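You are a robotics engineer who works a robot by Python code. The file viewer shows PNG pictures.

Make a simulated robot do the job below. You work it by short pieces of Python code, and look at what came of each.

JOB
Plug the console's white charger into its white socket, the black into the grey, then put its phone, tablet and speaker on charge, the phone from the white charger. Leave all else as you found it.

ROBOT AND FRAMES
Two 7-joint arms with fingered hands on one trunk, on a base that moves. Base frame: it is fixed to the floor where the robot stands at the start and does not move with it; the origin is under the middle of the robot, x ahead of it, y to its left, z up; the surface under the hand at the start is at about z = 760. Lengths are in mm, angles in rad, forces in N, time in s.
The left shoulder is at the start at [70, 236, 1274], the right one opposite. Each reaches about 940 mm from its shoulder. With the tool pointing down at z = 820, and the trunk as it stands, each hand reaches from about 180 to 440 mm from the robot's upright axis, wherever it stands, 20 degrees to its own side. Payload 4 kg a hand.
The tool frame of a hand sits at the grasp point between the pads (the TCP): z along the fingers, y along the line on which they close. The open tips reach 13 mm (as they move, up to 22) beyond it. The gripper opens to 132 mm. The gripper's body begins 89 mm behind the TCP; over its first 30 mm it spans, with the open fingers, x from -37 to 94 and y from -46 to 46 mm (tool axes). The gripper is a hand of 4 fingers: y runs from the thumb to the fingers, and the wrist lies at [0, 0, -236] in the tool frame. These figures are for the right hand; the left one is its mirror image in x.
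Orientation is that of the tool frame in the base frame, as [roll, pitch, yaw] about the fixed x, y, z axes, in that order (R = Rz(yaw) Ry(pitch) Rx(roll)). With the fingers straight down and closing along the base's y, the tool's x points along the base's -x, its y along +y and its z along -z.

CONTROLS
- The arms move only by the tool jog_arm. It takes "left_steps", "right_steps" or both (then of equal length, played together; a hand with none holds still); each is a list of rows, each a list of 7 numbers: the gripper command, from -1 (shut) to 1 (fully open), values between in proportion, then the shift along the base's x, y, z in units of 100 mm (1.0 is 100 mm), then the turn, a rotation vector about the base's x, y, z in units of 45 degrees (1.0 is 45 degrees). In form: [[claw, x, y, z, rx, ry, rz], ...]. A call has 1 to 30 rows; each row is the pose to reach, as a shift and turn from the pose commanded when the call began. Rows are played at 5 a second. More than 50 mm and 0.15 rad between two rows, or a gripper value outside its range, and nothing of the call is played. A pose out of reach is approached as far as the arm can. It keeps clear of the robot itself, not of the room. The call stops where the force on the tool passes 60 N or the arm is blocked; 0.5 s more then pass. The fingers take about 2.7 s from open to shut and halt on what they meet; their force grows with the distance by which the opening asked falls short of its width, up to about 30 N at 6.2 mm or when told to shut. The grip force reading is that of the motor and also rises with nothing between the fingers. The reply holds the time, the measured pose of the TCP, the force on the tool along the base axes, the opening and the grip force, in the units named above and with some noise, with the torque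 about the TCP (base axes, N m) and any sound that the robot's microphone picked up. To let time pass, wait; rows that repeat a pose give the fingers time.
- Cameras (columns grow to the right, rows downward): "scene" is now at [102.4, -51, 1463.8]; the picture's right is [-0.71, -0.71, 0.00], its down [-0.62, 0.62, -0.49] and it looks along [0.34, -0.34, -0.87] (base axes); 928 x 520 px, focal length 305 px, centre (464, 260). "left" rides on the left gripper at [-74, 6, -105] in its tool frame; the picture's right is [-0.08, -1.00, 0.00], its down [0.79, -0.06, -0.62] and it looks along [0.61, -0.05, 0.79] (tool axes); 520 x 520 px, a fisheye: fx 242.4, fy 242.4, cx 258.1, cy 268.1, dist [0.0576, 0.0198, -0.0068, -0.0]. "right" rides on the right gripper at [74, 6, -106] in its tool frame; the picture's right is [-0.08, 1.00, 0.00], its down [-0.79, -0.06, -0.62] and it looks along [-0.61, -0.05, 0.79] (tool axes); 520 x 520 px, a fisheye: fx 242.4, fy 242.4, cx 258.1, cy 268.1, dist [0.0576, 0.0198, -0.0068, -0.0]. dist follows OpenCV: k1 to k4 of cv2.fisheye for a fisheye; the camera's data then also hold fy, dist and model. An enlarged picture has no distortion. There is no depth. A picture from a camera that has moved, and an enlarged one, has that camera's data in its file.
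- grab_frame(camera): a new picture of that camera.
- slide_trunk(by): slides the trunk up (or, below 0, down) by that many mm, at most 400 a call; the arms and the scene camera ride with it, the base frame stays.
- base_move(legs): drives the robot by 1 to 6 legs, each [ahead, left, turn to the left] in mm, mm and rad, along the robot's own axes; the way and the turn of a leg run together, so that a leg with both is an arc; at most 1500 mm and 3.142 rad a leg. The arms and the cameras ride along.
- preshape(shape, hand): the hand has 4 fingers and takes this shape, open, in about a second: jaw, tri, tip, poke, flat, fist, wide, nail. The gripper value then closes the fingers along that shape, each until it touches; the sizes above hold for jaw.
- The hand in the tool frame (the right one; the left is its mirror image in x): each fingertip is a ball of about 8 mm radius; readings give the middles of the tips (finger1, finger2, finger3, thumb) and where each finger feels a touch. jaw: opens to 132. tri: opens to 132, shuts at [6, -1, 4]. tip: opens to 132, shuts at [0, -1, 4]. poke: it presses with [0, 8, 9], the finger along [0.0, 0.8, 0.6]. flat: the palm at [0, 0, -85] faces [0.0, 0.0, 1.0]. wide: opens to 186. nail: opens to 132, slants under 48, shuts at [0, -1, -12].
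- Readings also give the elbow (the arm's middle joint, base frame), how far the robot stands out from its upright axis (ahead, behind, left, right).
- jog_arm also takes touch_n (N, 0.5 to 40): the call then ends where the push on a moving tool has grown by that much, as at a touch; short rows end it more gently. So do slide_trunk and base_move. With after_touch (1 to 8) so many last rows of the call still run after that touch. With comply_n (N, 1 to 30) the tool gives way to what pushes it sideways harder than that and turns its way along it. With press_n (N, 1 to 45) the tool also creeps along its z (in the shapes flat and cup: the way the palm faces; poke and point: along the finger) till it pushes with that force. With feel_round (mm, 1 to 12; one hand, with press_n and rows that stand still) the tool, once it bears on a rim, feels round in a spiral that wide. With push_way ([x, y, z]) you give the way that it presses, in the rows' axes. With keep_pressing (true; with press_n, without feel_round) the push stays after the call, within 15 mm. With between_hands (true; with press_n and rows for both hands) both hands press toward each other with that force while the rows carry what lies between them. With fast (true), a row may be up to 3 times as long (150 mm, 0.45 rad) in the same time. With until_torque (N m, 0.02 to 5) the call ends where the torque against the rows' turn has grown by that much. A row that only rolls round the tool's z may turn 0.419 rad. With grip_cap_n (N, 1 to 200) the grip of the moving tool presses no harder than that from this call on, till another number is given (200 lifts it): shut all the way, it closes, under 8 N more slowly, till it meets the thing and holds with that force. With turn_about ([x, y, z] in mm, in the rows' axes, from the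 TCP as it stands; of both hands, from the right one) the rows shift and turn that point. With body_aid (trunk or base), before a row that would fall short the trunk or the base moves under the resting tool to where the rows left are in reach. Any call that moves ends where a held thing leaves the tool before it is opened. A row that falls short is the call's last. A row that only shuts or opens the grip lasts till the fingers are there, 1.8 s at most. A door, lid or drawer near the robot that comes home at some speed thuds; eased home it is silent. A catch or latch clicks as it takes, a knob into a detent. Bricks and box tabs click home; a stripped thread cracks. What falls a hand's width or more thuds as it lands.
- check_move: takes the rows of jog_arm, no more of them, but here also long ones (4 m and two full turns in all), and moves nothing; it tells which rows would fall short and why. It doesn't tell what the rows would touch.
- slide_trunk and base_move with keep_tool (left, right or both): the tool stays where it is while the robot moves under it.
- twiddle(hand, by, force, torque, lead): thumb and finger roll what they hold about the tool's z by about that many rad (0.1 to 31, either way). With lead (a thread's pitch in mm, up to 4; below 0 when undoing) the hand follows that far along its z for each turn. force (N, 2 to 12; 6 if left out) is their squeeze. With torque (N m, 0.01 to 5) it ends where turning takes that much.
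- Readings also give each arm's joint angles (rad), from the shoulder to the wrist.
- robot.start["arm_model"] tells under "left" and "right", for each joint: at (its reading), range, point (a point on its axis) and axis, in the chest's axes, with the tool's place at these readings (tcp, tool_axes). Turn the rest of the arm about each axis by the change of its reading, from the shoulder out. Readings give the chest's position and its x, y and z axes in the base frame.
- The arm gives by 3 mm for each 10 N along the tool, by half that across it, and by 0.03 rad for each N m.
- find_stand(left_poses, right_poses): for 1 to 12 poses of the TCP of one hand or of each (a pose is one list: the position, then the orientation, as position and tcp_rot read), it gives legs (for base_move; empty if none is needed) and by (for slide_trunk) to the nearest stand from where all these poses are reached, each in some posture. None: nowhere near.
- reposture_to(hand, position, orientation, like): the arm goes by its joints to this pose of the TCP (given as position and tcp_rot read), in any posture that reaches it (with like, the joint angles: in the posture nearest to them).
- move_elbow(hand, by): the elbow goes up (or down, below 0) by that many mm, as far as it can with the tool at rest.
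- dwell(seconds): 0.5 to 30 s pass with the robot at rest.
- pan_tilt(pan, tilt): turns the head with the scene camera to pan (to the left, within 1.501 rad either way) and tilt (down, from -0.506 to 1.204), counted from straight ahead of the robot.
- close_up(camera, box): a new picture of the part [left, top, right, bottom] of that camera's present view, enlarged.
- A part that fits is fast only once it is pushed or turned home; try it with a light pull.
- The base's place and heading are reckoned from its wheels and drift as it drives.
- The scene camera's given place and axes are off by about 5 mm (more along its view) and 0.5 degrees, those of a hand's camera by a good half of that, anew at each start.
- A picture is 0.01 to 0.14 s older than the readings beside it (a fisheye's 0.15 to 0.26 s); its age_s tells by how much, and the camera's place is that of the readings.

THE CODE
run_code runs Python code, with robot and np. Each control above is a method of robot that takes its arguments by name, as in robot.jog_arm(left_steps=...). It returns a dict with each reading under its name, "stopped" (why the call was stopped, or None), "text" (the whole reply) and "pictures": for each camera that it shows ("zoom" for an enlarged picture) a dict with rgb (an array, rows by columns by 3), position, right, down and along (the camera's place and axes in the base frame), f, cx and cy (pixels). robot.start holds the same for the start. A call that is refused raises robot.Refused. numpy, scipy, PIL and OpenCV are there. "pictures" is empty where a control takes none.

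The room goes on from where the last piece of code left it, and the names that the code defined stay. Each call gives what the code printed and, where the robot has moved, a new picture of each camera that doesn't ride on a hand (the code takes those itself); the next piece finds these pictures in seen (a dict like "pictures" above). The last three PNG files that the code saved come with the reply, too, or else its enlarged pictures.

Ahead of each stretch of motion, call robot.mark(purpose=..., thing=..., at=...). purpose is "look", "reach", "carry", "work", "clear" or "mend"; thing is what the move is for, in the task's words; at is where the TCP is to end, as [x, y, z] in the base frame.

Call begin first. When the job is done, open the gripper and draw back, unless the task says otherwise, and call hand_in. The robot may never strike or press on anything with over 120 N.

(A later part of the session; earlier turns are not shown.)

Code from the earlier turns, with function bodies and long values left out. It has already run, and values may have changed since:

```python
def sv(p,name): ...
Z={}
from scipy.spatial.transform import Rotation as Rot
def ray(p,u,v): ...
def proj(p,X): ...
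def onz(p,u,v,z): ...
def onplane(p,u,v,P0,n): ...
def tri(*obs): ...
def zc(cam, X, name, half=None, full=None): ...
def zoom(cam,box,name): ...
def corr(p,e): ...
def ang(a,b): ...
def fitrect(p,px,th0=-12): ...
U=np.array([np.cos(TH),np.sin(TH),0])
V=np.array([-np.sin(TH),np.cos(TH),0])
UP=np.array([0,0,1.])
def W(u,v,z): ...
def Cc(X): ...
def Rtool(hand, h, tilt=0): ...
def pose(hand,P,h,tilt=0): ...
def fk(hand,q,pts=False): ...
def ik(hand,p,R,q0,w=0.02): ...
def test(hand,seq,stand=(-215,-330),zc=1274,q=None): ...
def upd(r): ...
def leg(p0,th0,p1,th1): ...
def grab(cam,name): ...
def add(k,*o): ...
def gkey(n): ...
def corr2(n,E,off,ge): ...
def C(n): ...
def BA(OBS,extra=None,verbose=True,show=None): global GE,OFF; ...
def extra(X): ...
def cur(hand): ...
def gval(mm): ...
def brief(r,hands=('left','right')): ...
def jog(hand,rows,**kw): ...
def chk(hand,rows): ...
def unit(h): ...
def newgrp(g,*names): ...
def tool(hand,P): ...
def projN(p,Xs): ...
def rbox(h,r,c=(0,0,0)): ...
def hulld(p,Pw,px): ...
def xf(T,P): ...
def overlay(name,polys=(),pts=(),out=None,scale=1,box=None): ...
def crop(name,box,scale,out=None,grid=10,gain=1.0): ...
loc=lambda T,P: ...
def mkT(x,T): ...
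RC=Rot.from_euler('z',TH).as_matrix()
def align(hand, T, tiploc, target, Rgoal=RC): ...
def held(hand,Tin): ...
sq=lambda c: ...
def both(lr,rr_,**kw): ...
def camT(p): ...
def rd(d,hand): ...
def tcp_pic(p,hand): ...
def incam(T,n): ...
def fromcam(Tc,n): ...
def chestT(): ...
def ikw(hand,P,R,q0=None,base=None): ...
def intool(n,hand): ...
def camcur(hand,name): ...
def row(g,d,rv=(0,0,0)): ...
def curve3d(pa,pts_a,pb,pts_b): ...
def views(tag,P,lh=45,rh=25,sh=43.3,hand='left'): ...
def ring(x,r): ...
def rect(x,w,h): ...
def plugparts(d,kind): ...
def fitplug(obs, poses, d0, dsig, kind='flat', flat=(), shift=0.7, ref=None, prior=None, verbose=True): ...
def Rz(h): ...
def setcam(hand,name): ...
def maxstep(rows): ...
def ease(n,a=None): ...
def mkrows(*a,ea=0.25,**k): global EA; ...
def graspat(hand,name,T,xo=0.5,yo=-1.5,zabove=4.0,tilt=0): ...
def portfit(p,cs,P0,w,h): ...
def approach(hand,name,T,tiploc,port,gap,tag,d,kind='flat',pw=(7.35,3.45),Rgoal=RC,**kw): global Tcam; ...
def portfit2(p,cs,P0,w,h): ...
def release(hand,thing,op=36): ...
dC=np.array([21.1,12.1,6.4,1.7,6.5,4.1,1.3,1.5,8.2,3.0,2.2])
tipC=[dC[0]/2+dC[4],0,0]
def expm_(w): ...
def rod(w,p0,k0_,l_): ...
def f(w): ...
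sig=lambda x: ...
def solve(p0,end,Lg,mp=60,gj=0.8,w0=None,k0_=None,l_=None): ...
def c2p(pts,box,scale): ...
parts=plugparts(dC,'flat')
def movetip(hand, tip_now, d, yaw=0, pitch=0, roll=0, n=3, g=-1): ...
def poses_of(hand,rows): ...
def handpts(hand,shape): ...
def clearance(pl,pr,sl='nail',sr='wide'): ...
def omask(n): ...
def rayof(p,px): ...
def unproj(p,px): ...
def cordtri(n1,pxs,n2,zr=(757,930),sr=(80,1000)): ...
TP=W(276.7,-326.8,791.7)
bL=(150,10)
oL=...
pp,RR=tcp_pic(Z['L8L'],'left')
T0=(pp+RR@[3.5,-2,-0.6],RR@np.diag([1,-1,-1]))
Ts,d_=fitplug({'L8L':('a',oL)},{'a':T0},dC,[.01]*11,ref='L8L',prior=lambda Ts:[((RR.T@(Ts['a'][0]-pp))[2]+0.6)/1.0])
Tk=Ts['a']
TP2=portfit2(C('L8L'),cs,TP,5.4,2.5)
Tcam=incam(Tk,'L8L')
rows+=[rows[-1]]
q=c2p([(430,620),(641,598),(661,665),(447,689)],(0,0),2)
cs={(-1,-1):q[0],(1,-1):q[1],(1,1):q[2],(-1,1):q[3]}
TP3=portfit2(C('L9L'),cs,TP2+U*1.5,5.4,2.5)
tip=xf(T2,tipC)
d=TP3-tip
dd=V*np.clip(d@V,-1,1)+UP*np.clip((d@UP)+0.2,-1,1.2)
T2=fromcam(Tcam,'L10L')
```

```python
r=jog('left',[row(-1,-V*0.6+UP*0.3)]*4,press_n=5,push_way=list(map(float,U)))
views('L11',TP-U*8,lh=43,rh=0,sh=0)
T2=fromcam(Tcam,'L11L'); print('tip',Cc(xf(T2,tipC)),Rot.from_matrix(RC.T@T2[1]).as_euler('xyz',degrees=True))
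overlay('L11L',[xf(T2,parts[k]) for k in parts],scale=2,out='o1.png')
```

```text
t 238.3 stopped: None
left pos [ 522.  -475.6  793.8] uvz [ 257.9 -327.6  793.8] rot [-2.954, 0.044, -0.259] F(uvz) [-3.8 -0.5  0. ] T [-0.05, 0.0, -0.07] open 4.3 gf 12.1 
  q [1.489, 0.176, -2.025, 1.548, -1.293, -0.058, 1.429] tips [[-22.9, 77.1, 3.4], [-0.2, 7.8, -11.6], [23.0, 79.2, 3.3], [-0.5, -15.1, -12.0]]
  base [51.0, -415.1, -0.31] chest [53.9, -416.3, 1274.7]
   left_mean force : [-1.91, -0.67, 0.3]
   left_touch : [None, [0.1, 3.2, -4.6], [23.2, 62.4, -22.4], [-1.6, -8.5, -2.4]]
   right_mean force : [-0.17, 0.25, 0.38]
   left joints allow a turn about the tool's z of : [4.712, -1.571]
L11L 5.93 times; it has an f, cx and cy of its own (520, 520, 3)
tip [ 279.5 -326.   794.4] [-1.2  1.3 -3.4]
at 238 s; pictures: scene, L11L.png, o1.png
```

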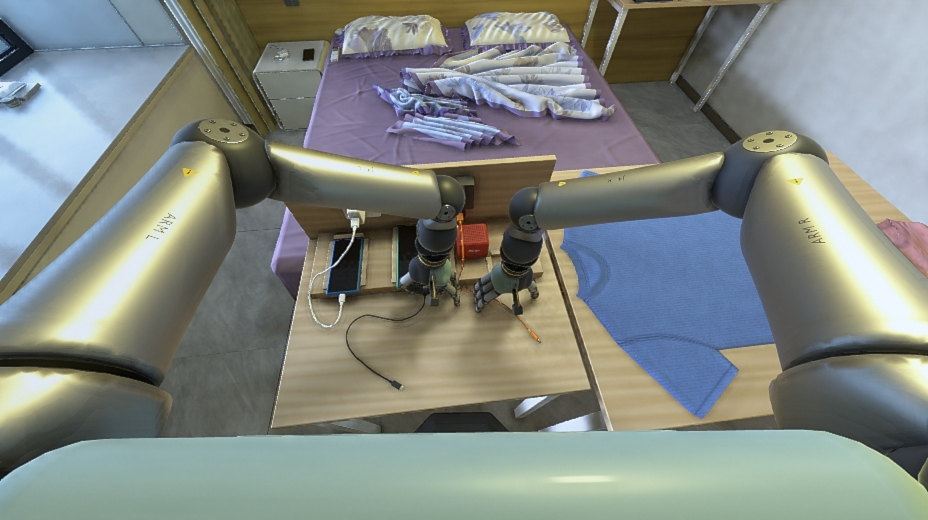

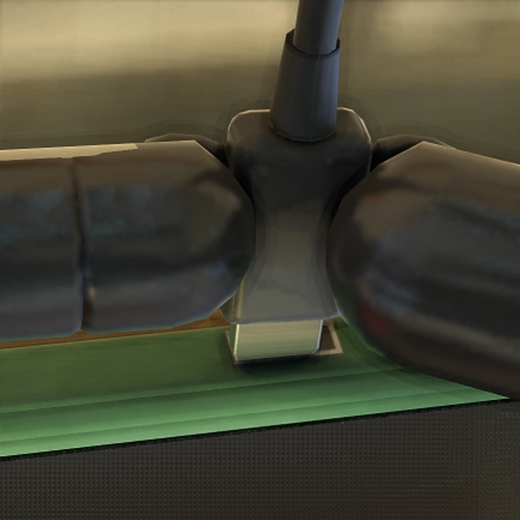

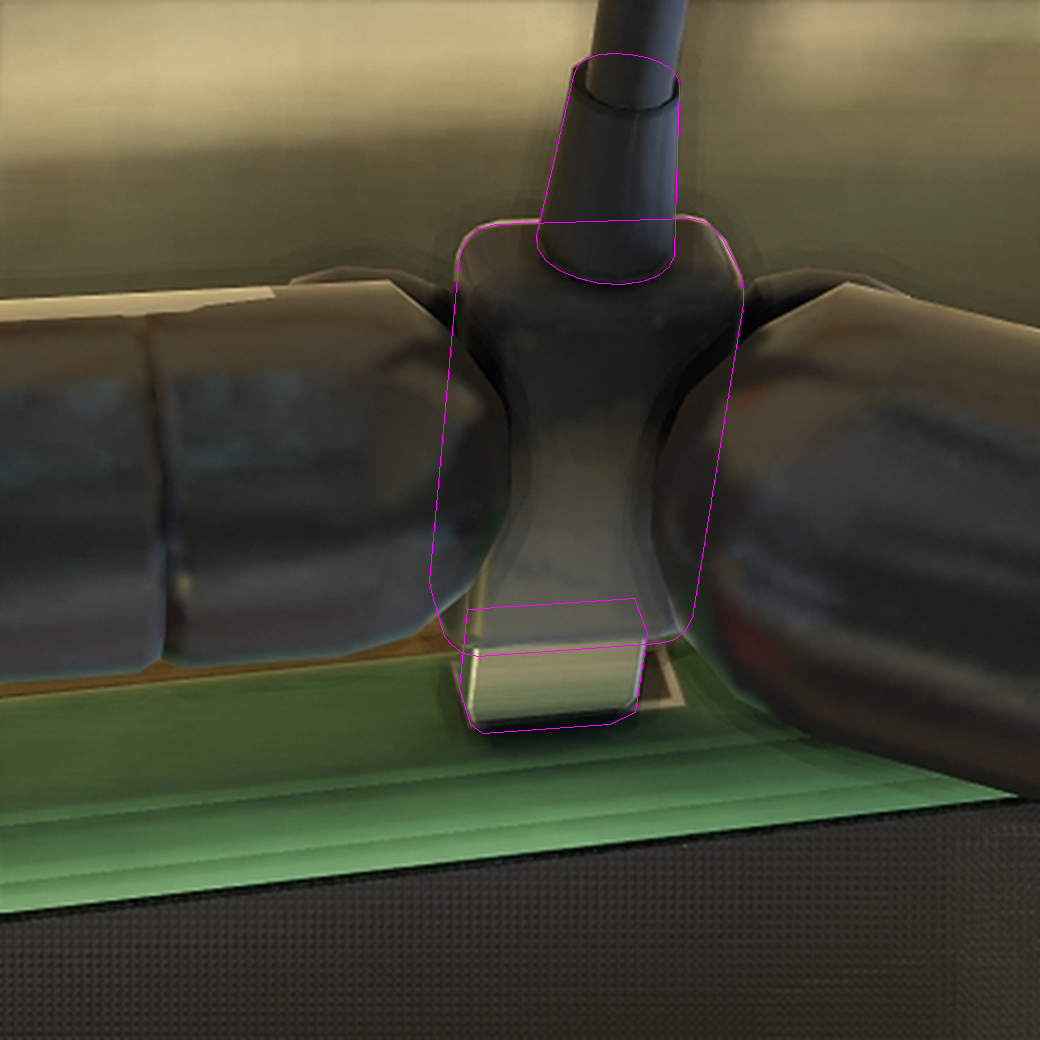

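```python
crop('L11L',(210,300,360,385),7,out='c1.png',grid=10,gain=2.2)
crop('L10L',(205,270,355,365),7,out='c2.png',grid=10,gain=1.6)
zoom('scene',[412,272,452,302],'L11S2')
```

```text
L11S2 16.00 times; it has an f, cx and cy of its own (520, 928, 3)
at 238 s; pictures: c1.png, c2.png, L11S2.png
```

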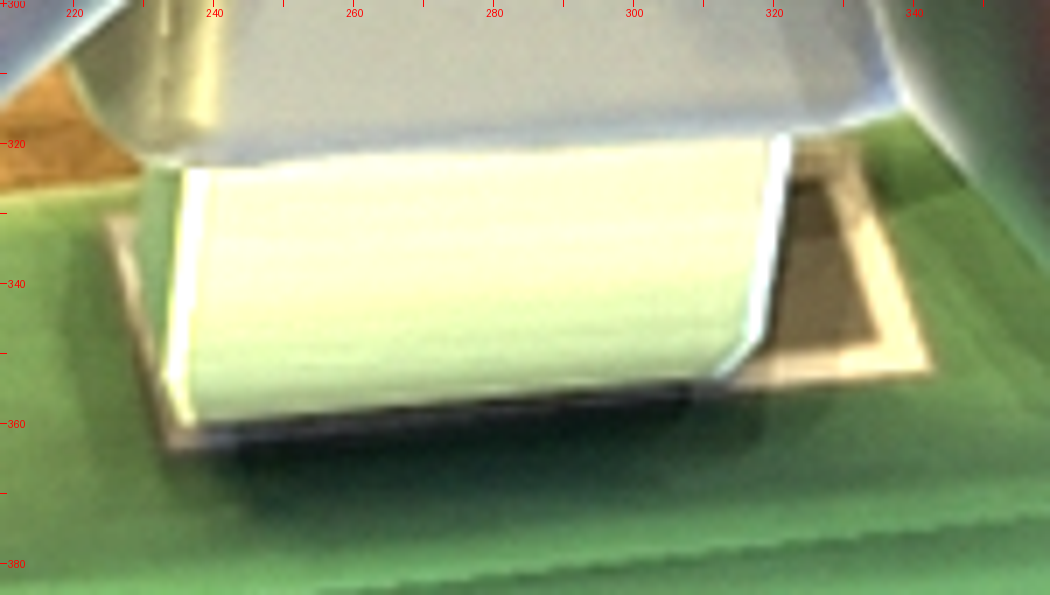

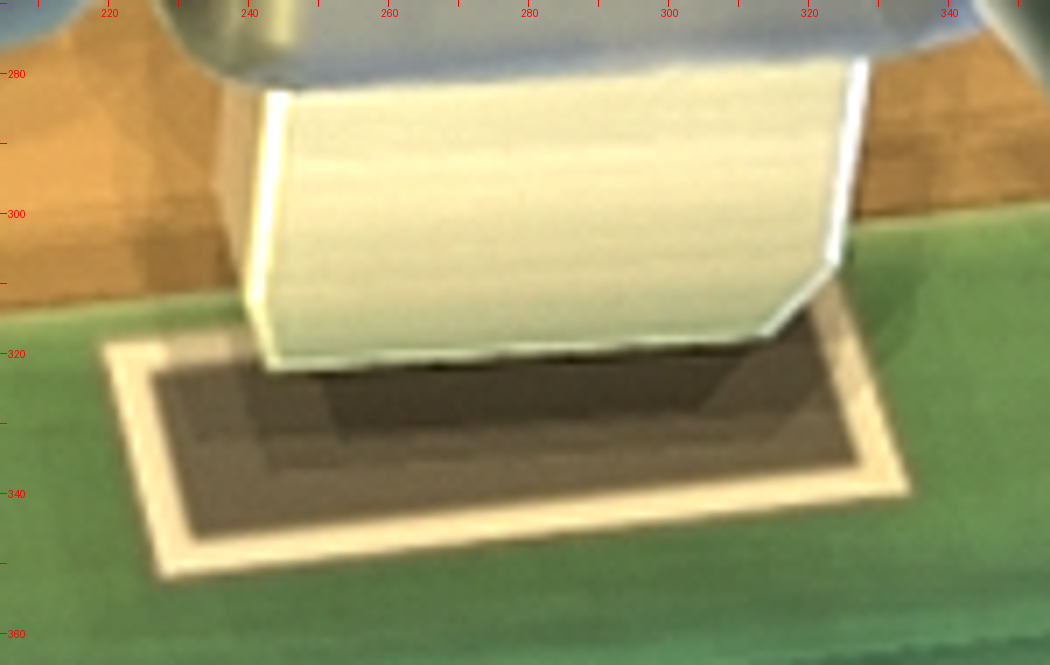

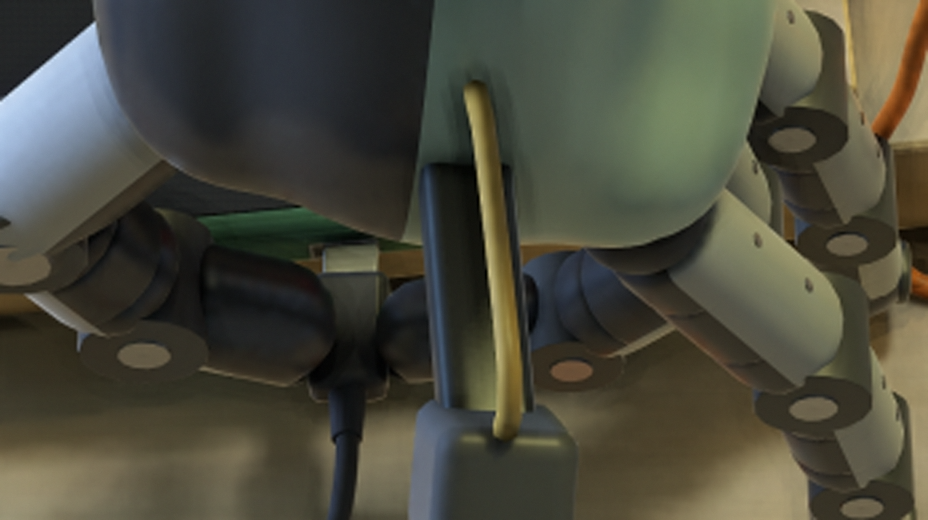

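```python
dd=V*1.2-UP*1.2
r=jog('left',[row(-1,-U*1.3),row(-1,-U*1.3+dd),row(-1,-U*1.3+dd)])
r=jog('left',[row(-1,[0,0,0])]*4,press_n=4,push_way=list(map(float,U)))
views('L12',TP-U*8,lh=43,rh=0,sh=0)
T2=fromcam(Tcam,'L12L'); print('tip',Cc(xf(T2,tipC)),Rot.from_matrix(RC.T@T2[1]).as_euler('xyz',degrees=True))
overlay('L12L',[xf(T2,parts[k]) for k in parts],scale=2,out='o1.png')
crop('L12L',(205,290,355,385),7,out='c1.png',grid=10,gain=2.0)
```

```text
t 239.1 stopped: None
left pos [ 522.4 -475.1  793.3] uvz [ 258.2 -327.   793.3] rot [-2.954, 0.042, -0.258] F(uvz) [-0.6 -0.   1.6] T [-0.03, -0.03, -0.04] open 4.3 gf 12.0 
  q [1.525, 0.164, -2.075, 1.567, -1.25, -0.026, 1.456] tips [[-22.9, 77.1, 3.4], [-0.2, 7.8, -11.6], [23.0, 79.2, 3.3], [-0.5, -15.1, -12.0]]
  base [51.1, -415.1, -0.31] chest [54.4, -417.4, 1273.2]
   left_touch : [None, [-0.1, 2.3, -4.5], [22.2, 63.0, -22.5], [-0.6, -9.5, -3.0]]
   left joints allow a turn about the tool's z of : [4.712, -1.571]
t 240.2 stopped: None
left pos [ 522.6 -475.   793.1] uvz [ 258.4 -326.9  793.1] rot [-2.956, 0.042, -0.26] F(uvz) [-2.3 -1.5  1.9] T [-0.06, -0.06, -0.05] open 4.3 gf 11.6 
  q [1.525, 0.164, -2.075, 1.564, -1.25, -0.024, 1.452] tips [[-22.9, 77.1, 3.4], [-0.2, 7.8, -11.6], [23.0, 79.2, 3.3], [-0.5, -15.1, -12.0]]
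  base [51.0, -415.1, -0.31] chest [54.0, -417.0, 1273.2]
   left_mean force : [-3.35, -0.41, 2.18]
   left_touch : [None, [0.3, 3.4, -4.9], [23.2, 63.8, -21.7], [-1.9, -9.3, -2.8]]
   right_mean force : [-0.27, -0.23, 0.5]
   left joints allow a turn about the tool's z of : [4.712, -1.571]
L12L 5.91 times; it has an f, cx and cy of its own (520, 520, 3)
tip [ 279.1 -324.7  793. ] [-1.2  1.1 -3.5]
at 240 s; pictures: scene, L12L.png, o1.png, c1.png
```

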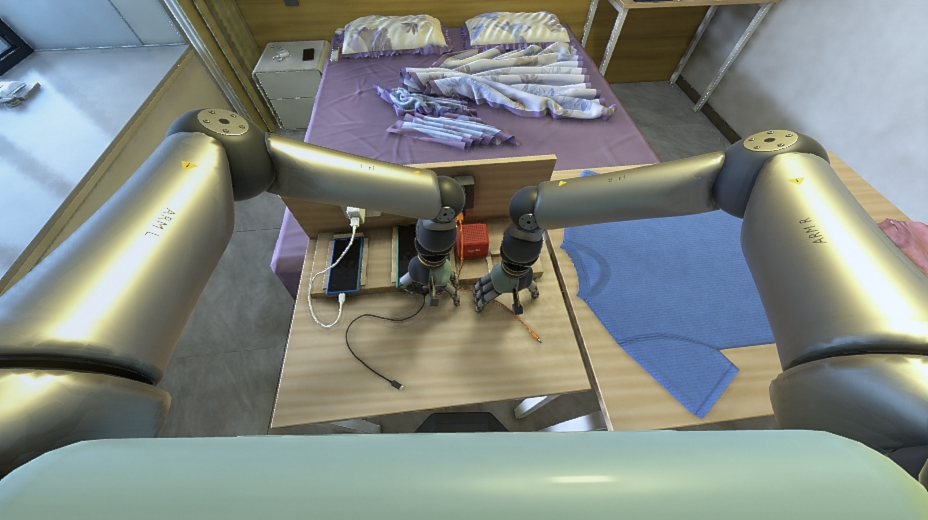

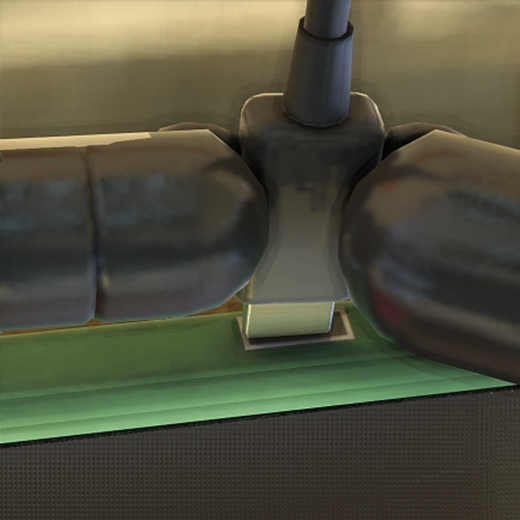

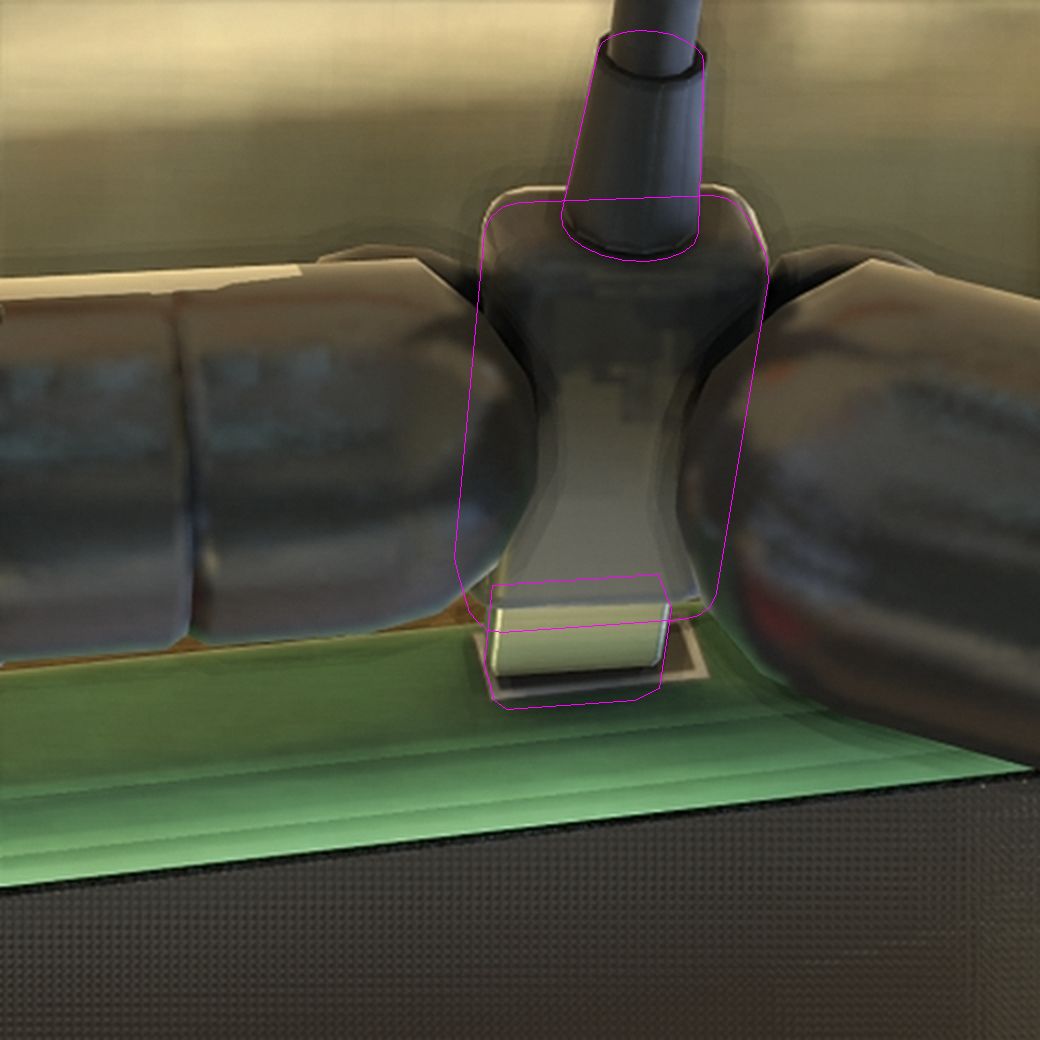

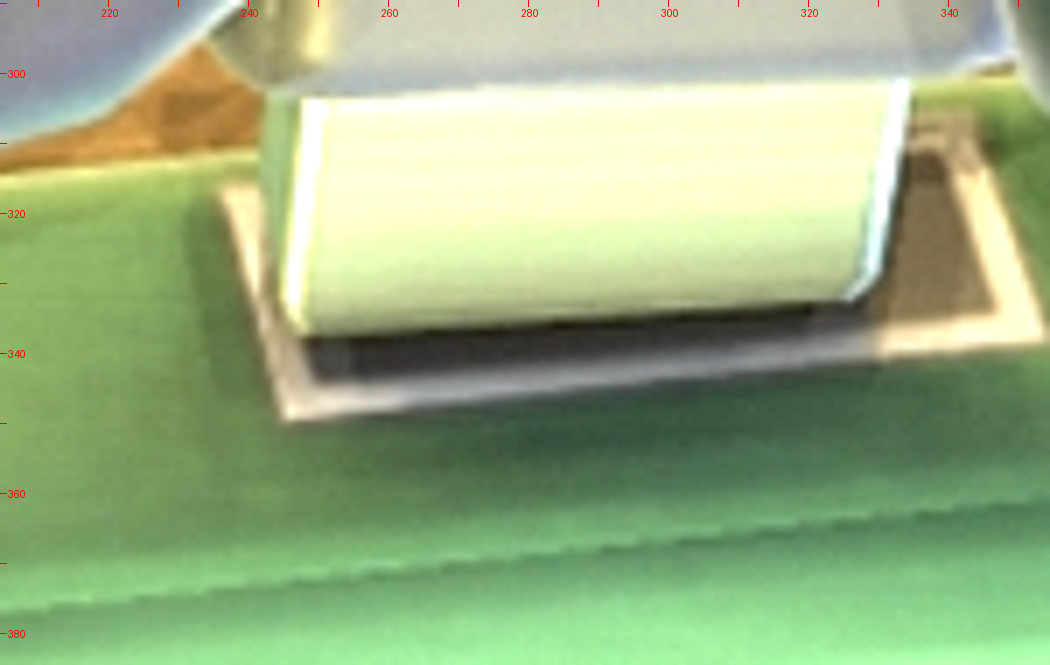

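```python
dd=V*0.9-UP*0.5
r=jog('left',[row(-1,dd)]*4,press_n=6,push_way=list(map(float,U)),grip_cap_n=20)
views('L13',TP-U*8,lh=43,rh=0,sh=0)
T2=fromcam(Tcam,'L13L'); print('tip',Cc(xf(T2,tipC)),Rot.from_matrix(RC.T@T2[1]).as_euler('xyz',degrees=True))
overlay('L13L',[xf(T2,parts[k]) for k in parts],scale=2,out='o1.png')
crop('L13L',(205,290,355,385),7,out='c1.png',grid=10,gain=2.0)
```

```text
t 241.3 stopped: None
left pos [ 522.7 -474.8  792.5] uvz [ 258.4 -326.6  792.5] rot [-2.956, 0.042, -0.262] F(uvz) [-4.8 -1.6  1.3] T [-0.02, -0.06, -0.11] open 2.7 gf 20.4 
  q [1.525, 0.164, -2.075, 1.562, -1.248, -0.024, 1.447] tips [[-23.2, 78.1, 2.6], [-0.2, 7.8, -11.6], [23.0, 79.2, 3.3], [0.7, -15.9, -10.6]]
  base [51.0, -415.1, -0.31] chest [52.5, -416.5, 1273.0]
   left_mean force : [-5.36, -0.78, 3.22]
   left_touch : [None, [0.1, 2.6, -4.6], [23.9, 63.3, -21.4], [-1.8, -9.5, -2.3]]
   right_mean force : [-0.24, -0.18, 0.02]
   left joints allow a turn about the tool's z of : [4.712, -1.571]
L13L 5.92 times; it has an f, cx and cy of its own (520, 520, 3)
tip [ 278.4 -324.9  793. ] [-1.3  0.9 -3.6]
at 241 s; pictures: scene, L13L.png, o1.png, c1.png
```

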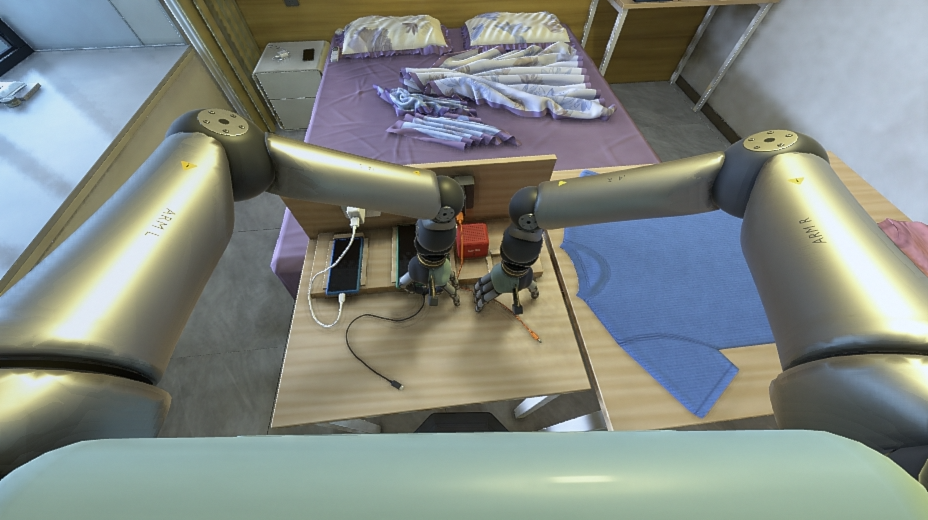

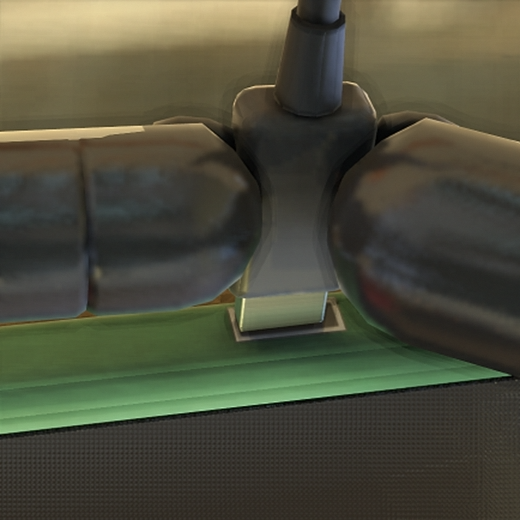

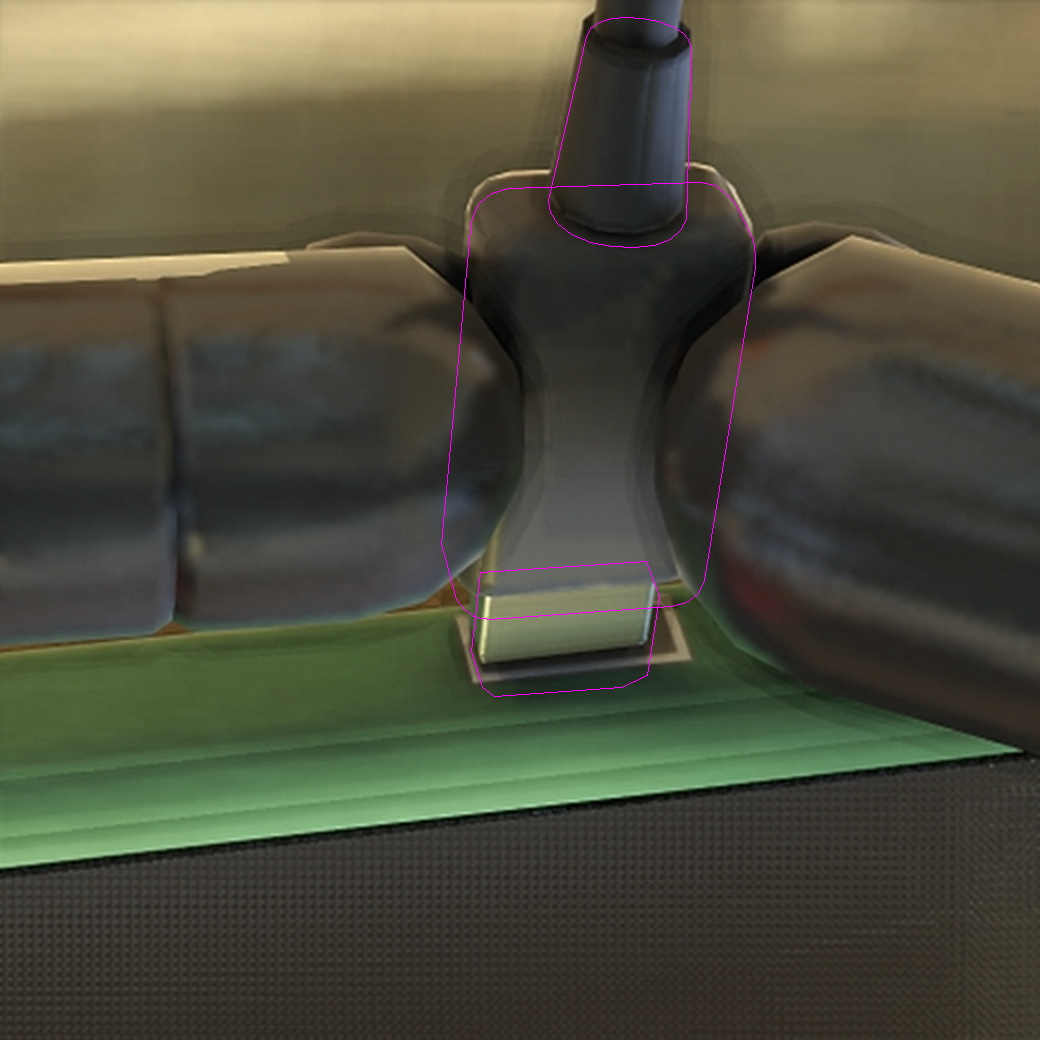

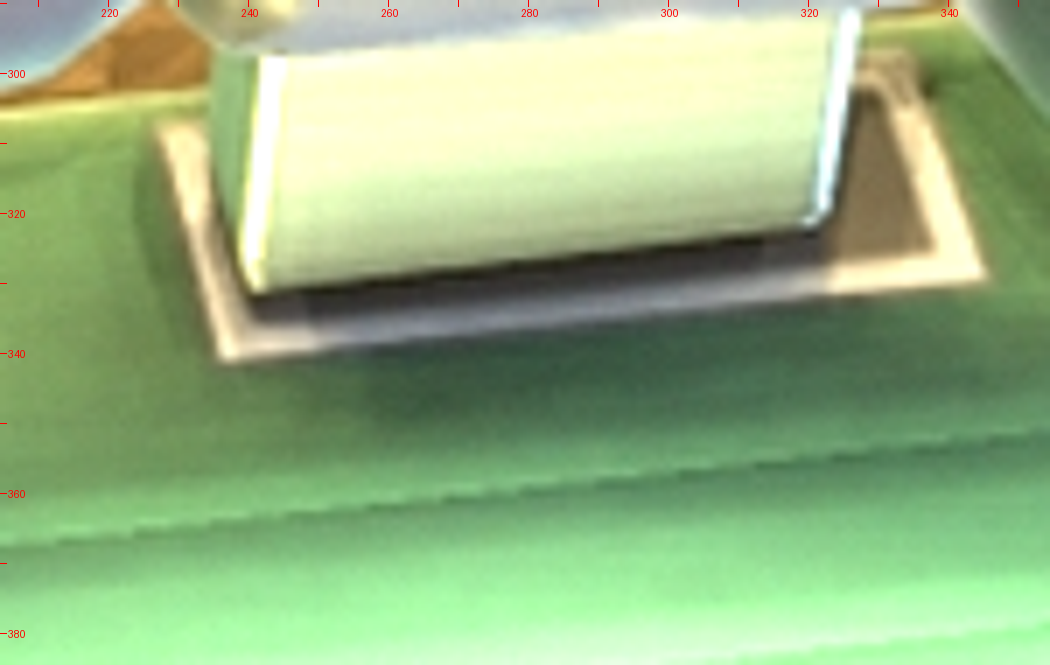

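```python
dd=V*0.9
r=jog('left',[row(-1,dd)]*7,press_n=14,push_way=list(map(float,U)),grip_cap_n=24)
views('L14',TP-U*8,lh=43,rh=0,sh=0)
T2=fromcam(Tcam,'L14L'); print('tip',Cc(xf(T2,tipC)),Rot.from_matrix(RC.T@T2[1]).as_euler('xyz',degrees=True))
overlay('L14L',[xf(T2,parts[k]) for k in parts],scale=2,out='o1.png')
crop('L14L',(205,290,355,385),7,out='c1.png',grid=10,gain=2.0)
```

```text
t 242.9 stopped: None
left pos [ 524.2 -475.3  792.6] uvz [ 260.  -326.8  792.6] rot [-2.953, 0.048, -0.266] F(uvz) [-12.7  -3.1   5.1] T [0.02, -0.09, -0.15] open 1.8 gf 23.8 
  q [1.524, 0.162, -2.077, 1.548, -1.248, -0.016, 1.431] tips [[-23.2, 78.1, 2.6], [-0.2, 7.8, -11.6], [23.0, 80.0, 3.4], [0.0, -14.3, -10.6]]
  base [51.0, -415.1, -0.31] chest [50.9, -416.4, 1272.8]
   left_mean force : [-12.66, -0.63, 3.34]
   left_touch : [None, [-0.1, 2.7, -3.7], [22.7, 62.6, -21.2], [-0.6, -9.2, -1.9]]
   right_mean force : [0.04, -0.1, 0.19]
   left joints allow a turn about the tool's z of : [4.538, -1.571]
L14L 5.92 times; it has an f, cx and cy of its own (520, 520, 3)
tip [ 280.7 -325.5  792.1] [-1.3  1.4 -3.7]
at 243 s; pictures: scene, L14L.png, o1.png, c1.png
```

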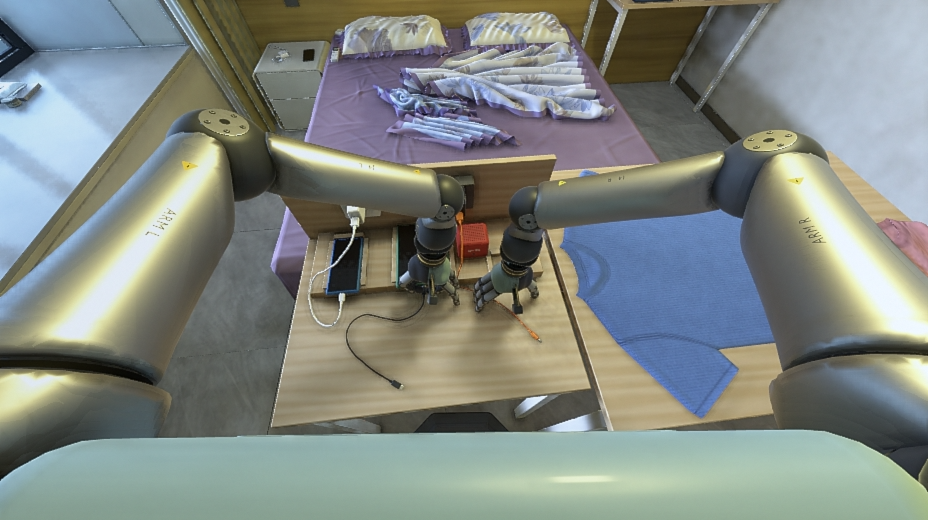

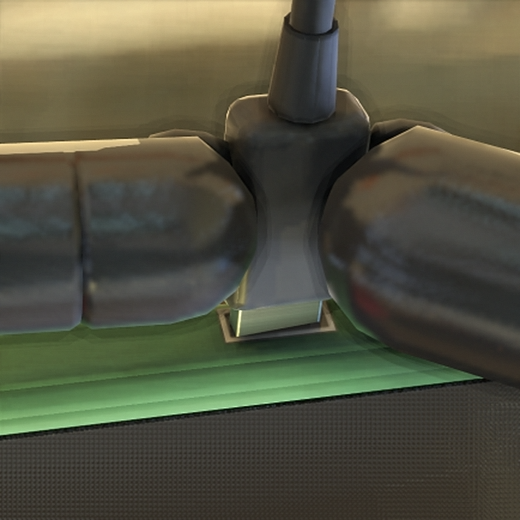

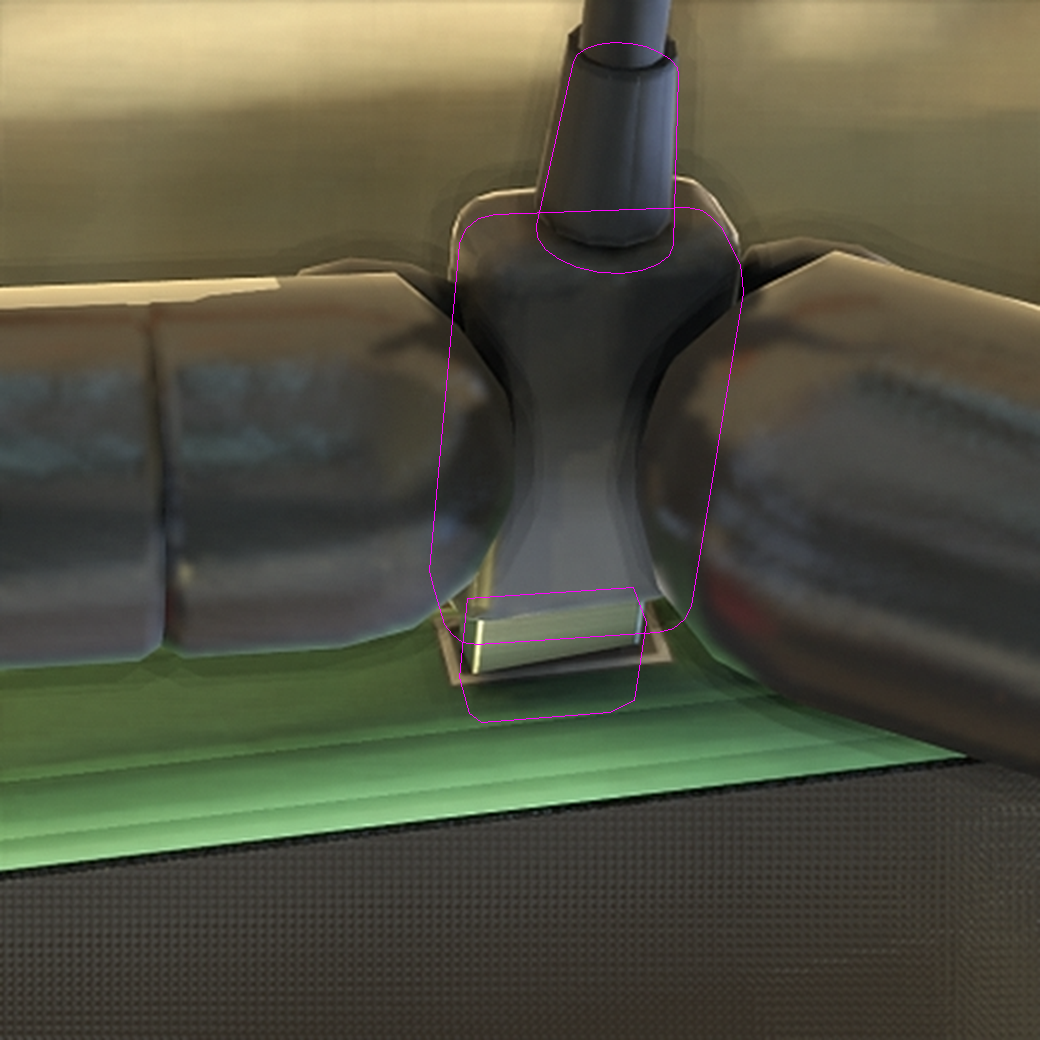

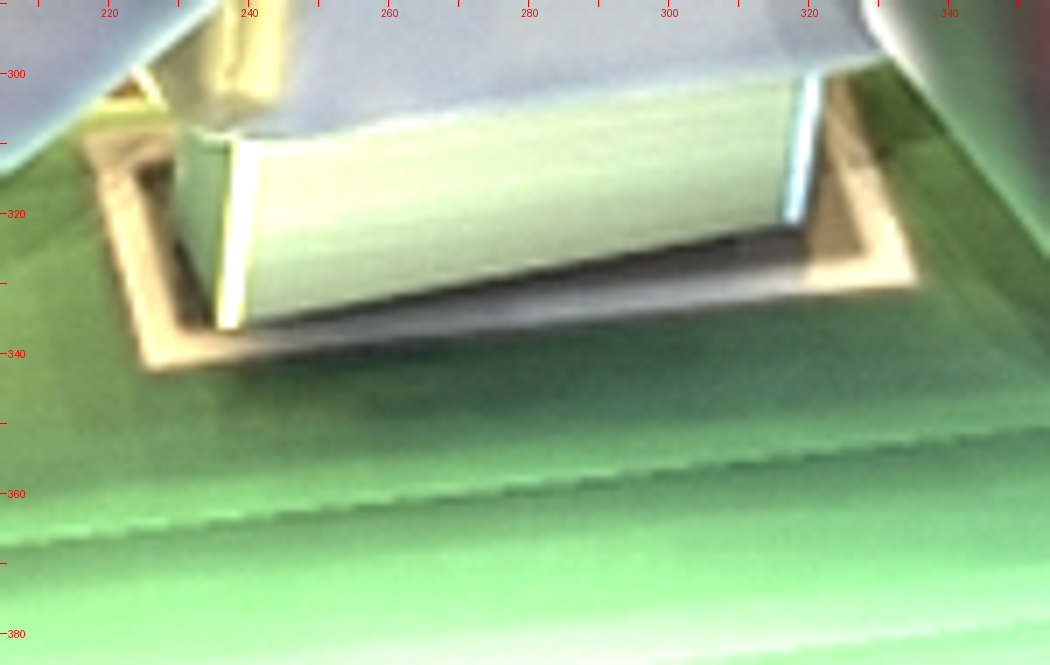

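```python
crop('L14L',(200,0,400,350),3,out='c1.png',grid=10,gain=2.2)
oL={'B':c2p([(530,188),(485,192),(460,207),(450,245),(450,275),(680,177),(705,186),(728,220),(741,255),(470,618),(560,610),(640,600)],(0,0),2),
    'S':c2p([(569,35),(552,120),(537,195),(677,45),(675,120),(673,185)],(0,0),2)}
q=c2p([(78,135),(836,72),(918,287),(146,373)],(205,290),7)
cs={(-1,-1):q[0],(1,-1):q[1],(1,1):q[2],(-1,1):q[3]}
TP4=portfit2(C('L14L'),cs,TP3,5.4,2.5)
pp,RR=tcp_pic(Z['L14L'],'left')
def pr(Ts):
    T=Ts['a']; t=(TP4-T[0])@U/(T[1][:,0]@U); x=T[0]+T[1][:,0]*t-TP4
    return [x@V/0.3,(x@UP-0.1)/0.3]
Ts,d_=fitplug({'L14L':('a',oL)},{'a':T2},dC,[.01]*11,ref='L14L',prior=pr)
T3=Ts['a']; print('in tool',RR.T@(T3[0]-pp),Rot.from_matrix(np.diag([1,-1,-1])@RR.T@T3[1]).as_euler('xyz',degrees=True))
overlay('L14L',[xf(T3,parts[k]) for k in parts]+[[TP4+V*a*5.4+UP*b*2.5 for a in(1,-1) for b in(1,-1)]],scale=2,out='o1.png')
```

```text
port [ 276.9 -325.1  791.3] [ 0.4  0.9  0.2 -1.2  0.1  0.3 -0.7 -0.   0.4  0.  -0.7]
dims [21.1 12.1  6.4  1.7  6.5  4.1  1.3  1.5  8.2  3.   2.2]
shifts {('left', 'gL14'): [-0.0, -0.0, -0.0]}
{'L14LB': [-0.1, 0.1, 0.2, 1.2, -0.1, -0.2, -0.1, -0.8, -0.0, -0.1, 0.1, -0.3], 'L14LS': [1.1, -0.2, -1.3, 0.6, 0.2, 0.2]}
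a [ 262.4 -324.5  792.2] rpy [-4.8  3.1 -3.4] tip [ 279.4 -325.5  791.2] sd [0.3 0.1 0.4] [1.2 0.7 0.4]
in tool [ 3.7 -2.4  0.5] [-15.6   0.2  -0.1]
at 243 s; pictures: c1.png, o1.png
```

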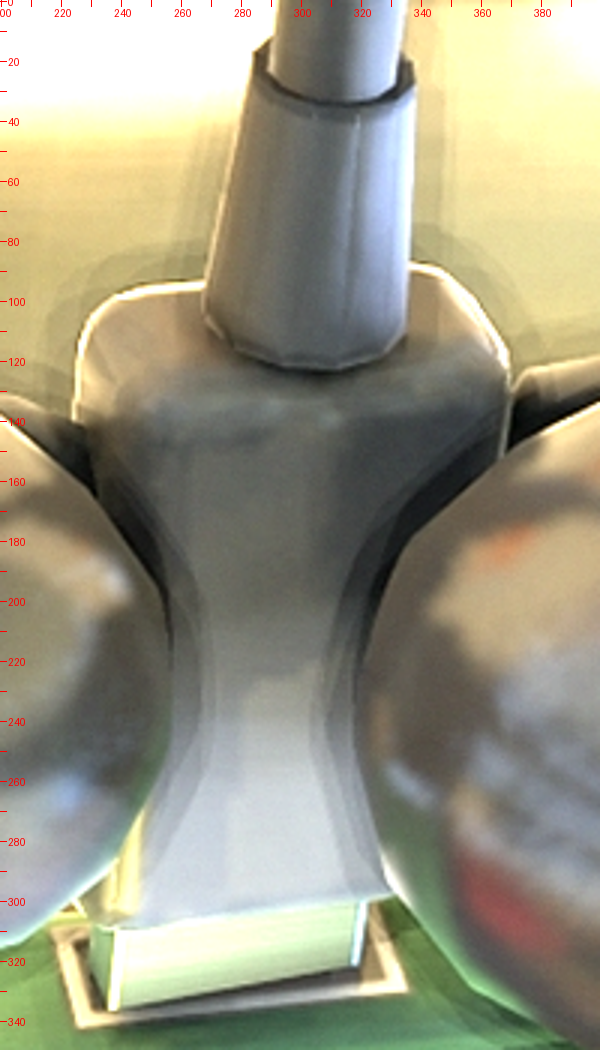

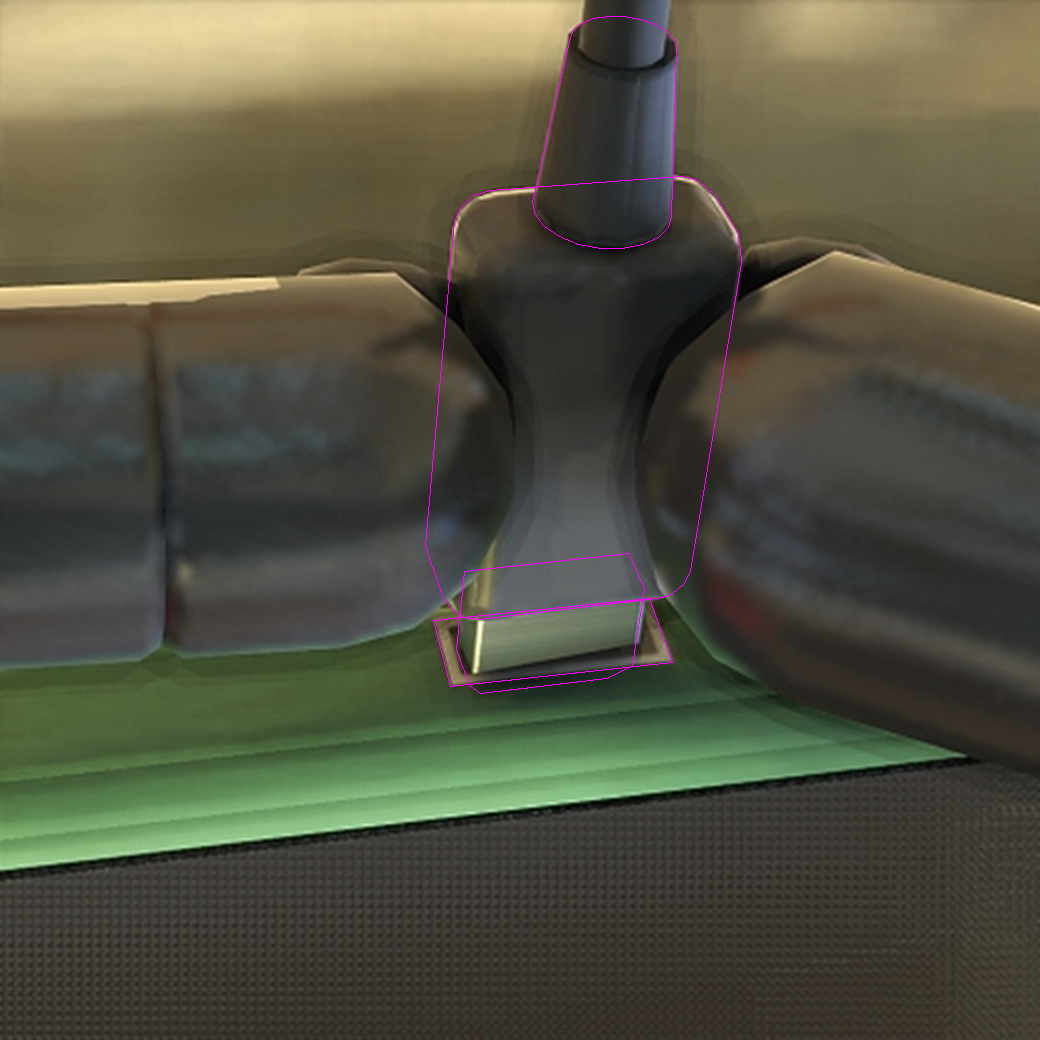

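```python
setcam('left','L14L'); Tcam=incam(T3,'L14L'); tip=xf(T3,tipC)
rows=movetip('left',tip,[0,0,0],yaw=0.8,pitch=-2.5,roll=4.5,n=3); rows+=[rows[-1]]*4
r=jog('left',rows,press_n=16,push_way=list(map(float,U)))
views('L15',TP-U*8,lh=43,rh=0,sh=0)
T2=fromcam(Tcam,'L15L'); print('tip',Cc(xf(T2,tipC)),Rot.from_matrix(RC.T@T2[1]).as_euler('xyz',degrees=True))
overlay('L15L',[xf(T2,parts[k]) for k in parts],scale=2,out='o1.png')
crop('L15L',(205,290,355,385),7,out='c1.png',grid=10,gain=2.0)
```

```text
t 244.5 stopped: None
left pos [ 525.6 -473.8  793.4] uvz [ 261.  -325.1  793.4] rot [-2.885, 0.004, -0.257] F(uvz) [-13.4  -1.3   6.3] T [-0.44, 0.02, -0.48] open 0.6 gf 24.0 
  q [1.52, 0.099, -2.094, 1.522, -1.297, -0.044, 1.487] tips [[-23.2, 78.1, 2.6], [-0.2, 7.8, -11.6], [23.0, 80.0, 3.4], [-0.2, -15.0, -9.9]]
  base [51.0, -415.1, -0.31] chest [50.6, -415.2, 1272.2]
   left_mean force : [-16.29, 2.62, 6.58]
   left_touch : [None, [0.8, 2.0, -4.2], [22.6, 60.6, -26.4], [-1.1, -8.8, -1.4]]
   right_mean force : [-0.18, -0.06, 0.08]
   left joints allow a turn about the tool's z of : [4.712, -1.571]
L15L 5.93 times; it has an f, cx and cy of its own (520, 520, 3)
tip [ 280.3 -325.3  791.9] [-0.9  0.6 -3.1]
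at 245 s; pictures: scene, L15L.png, o1.png, c1.png
```

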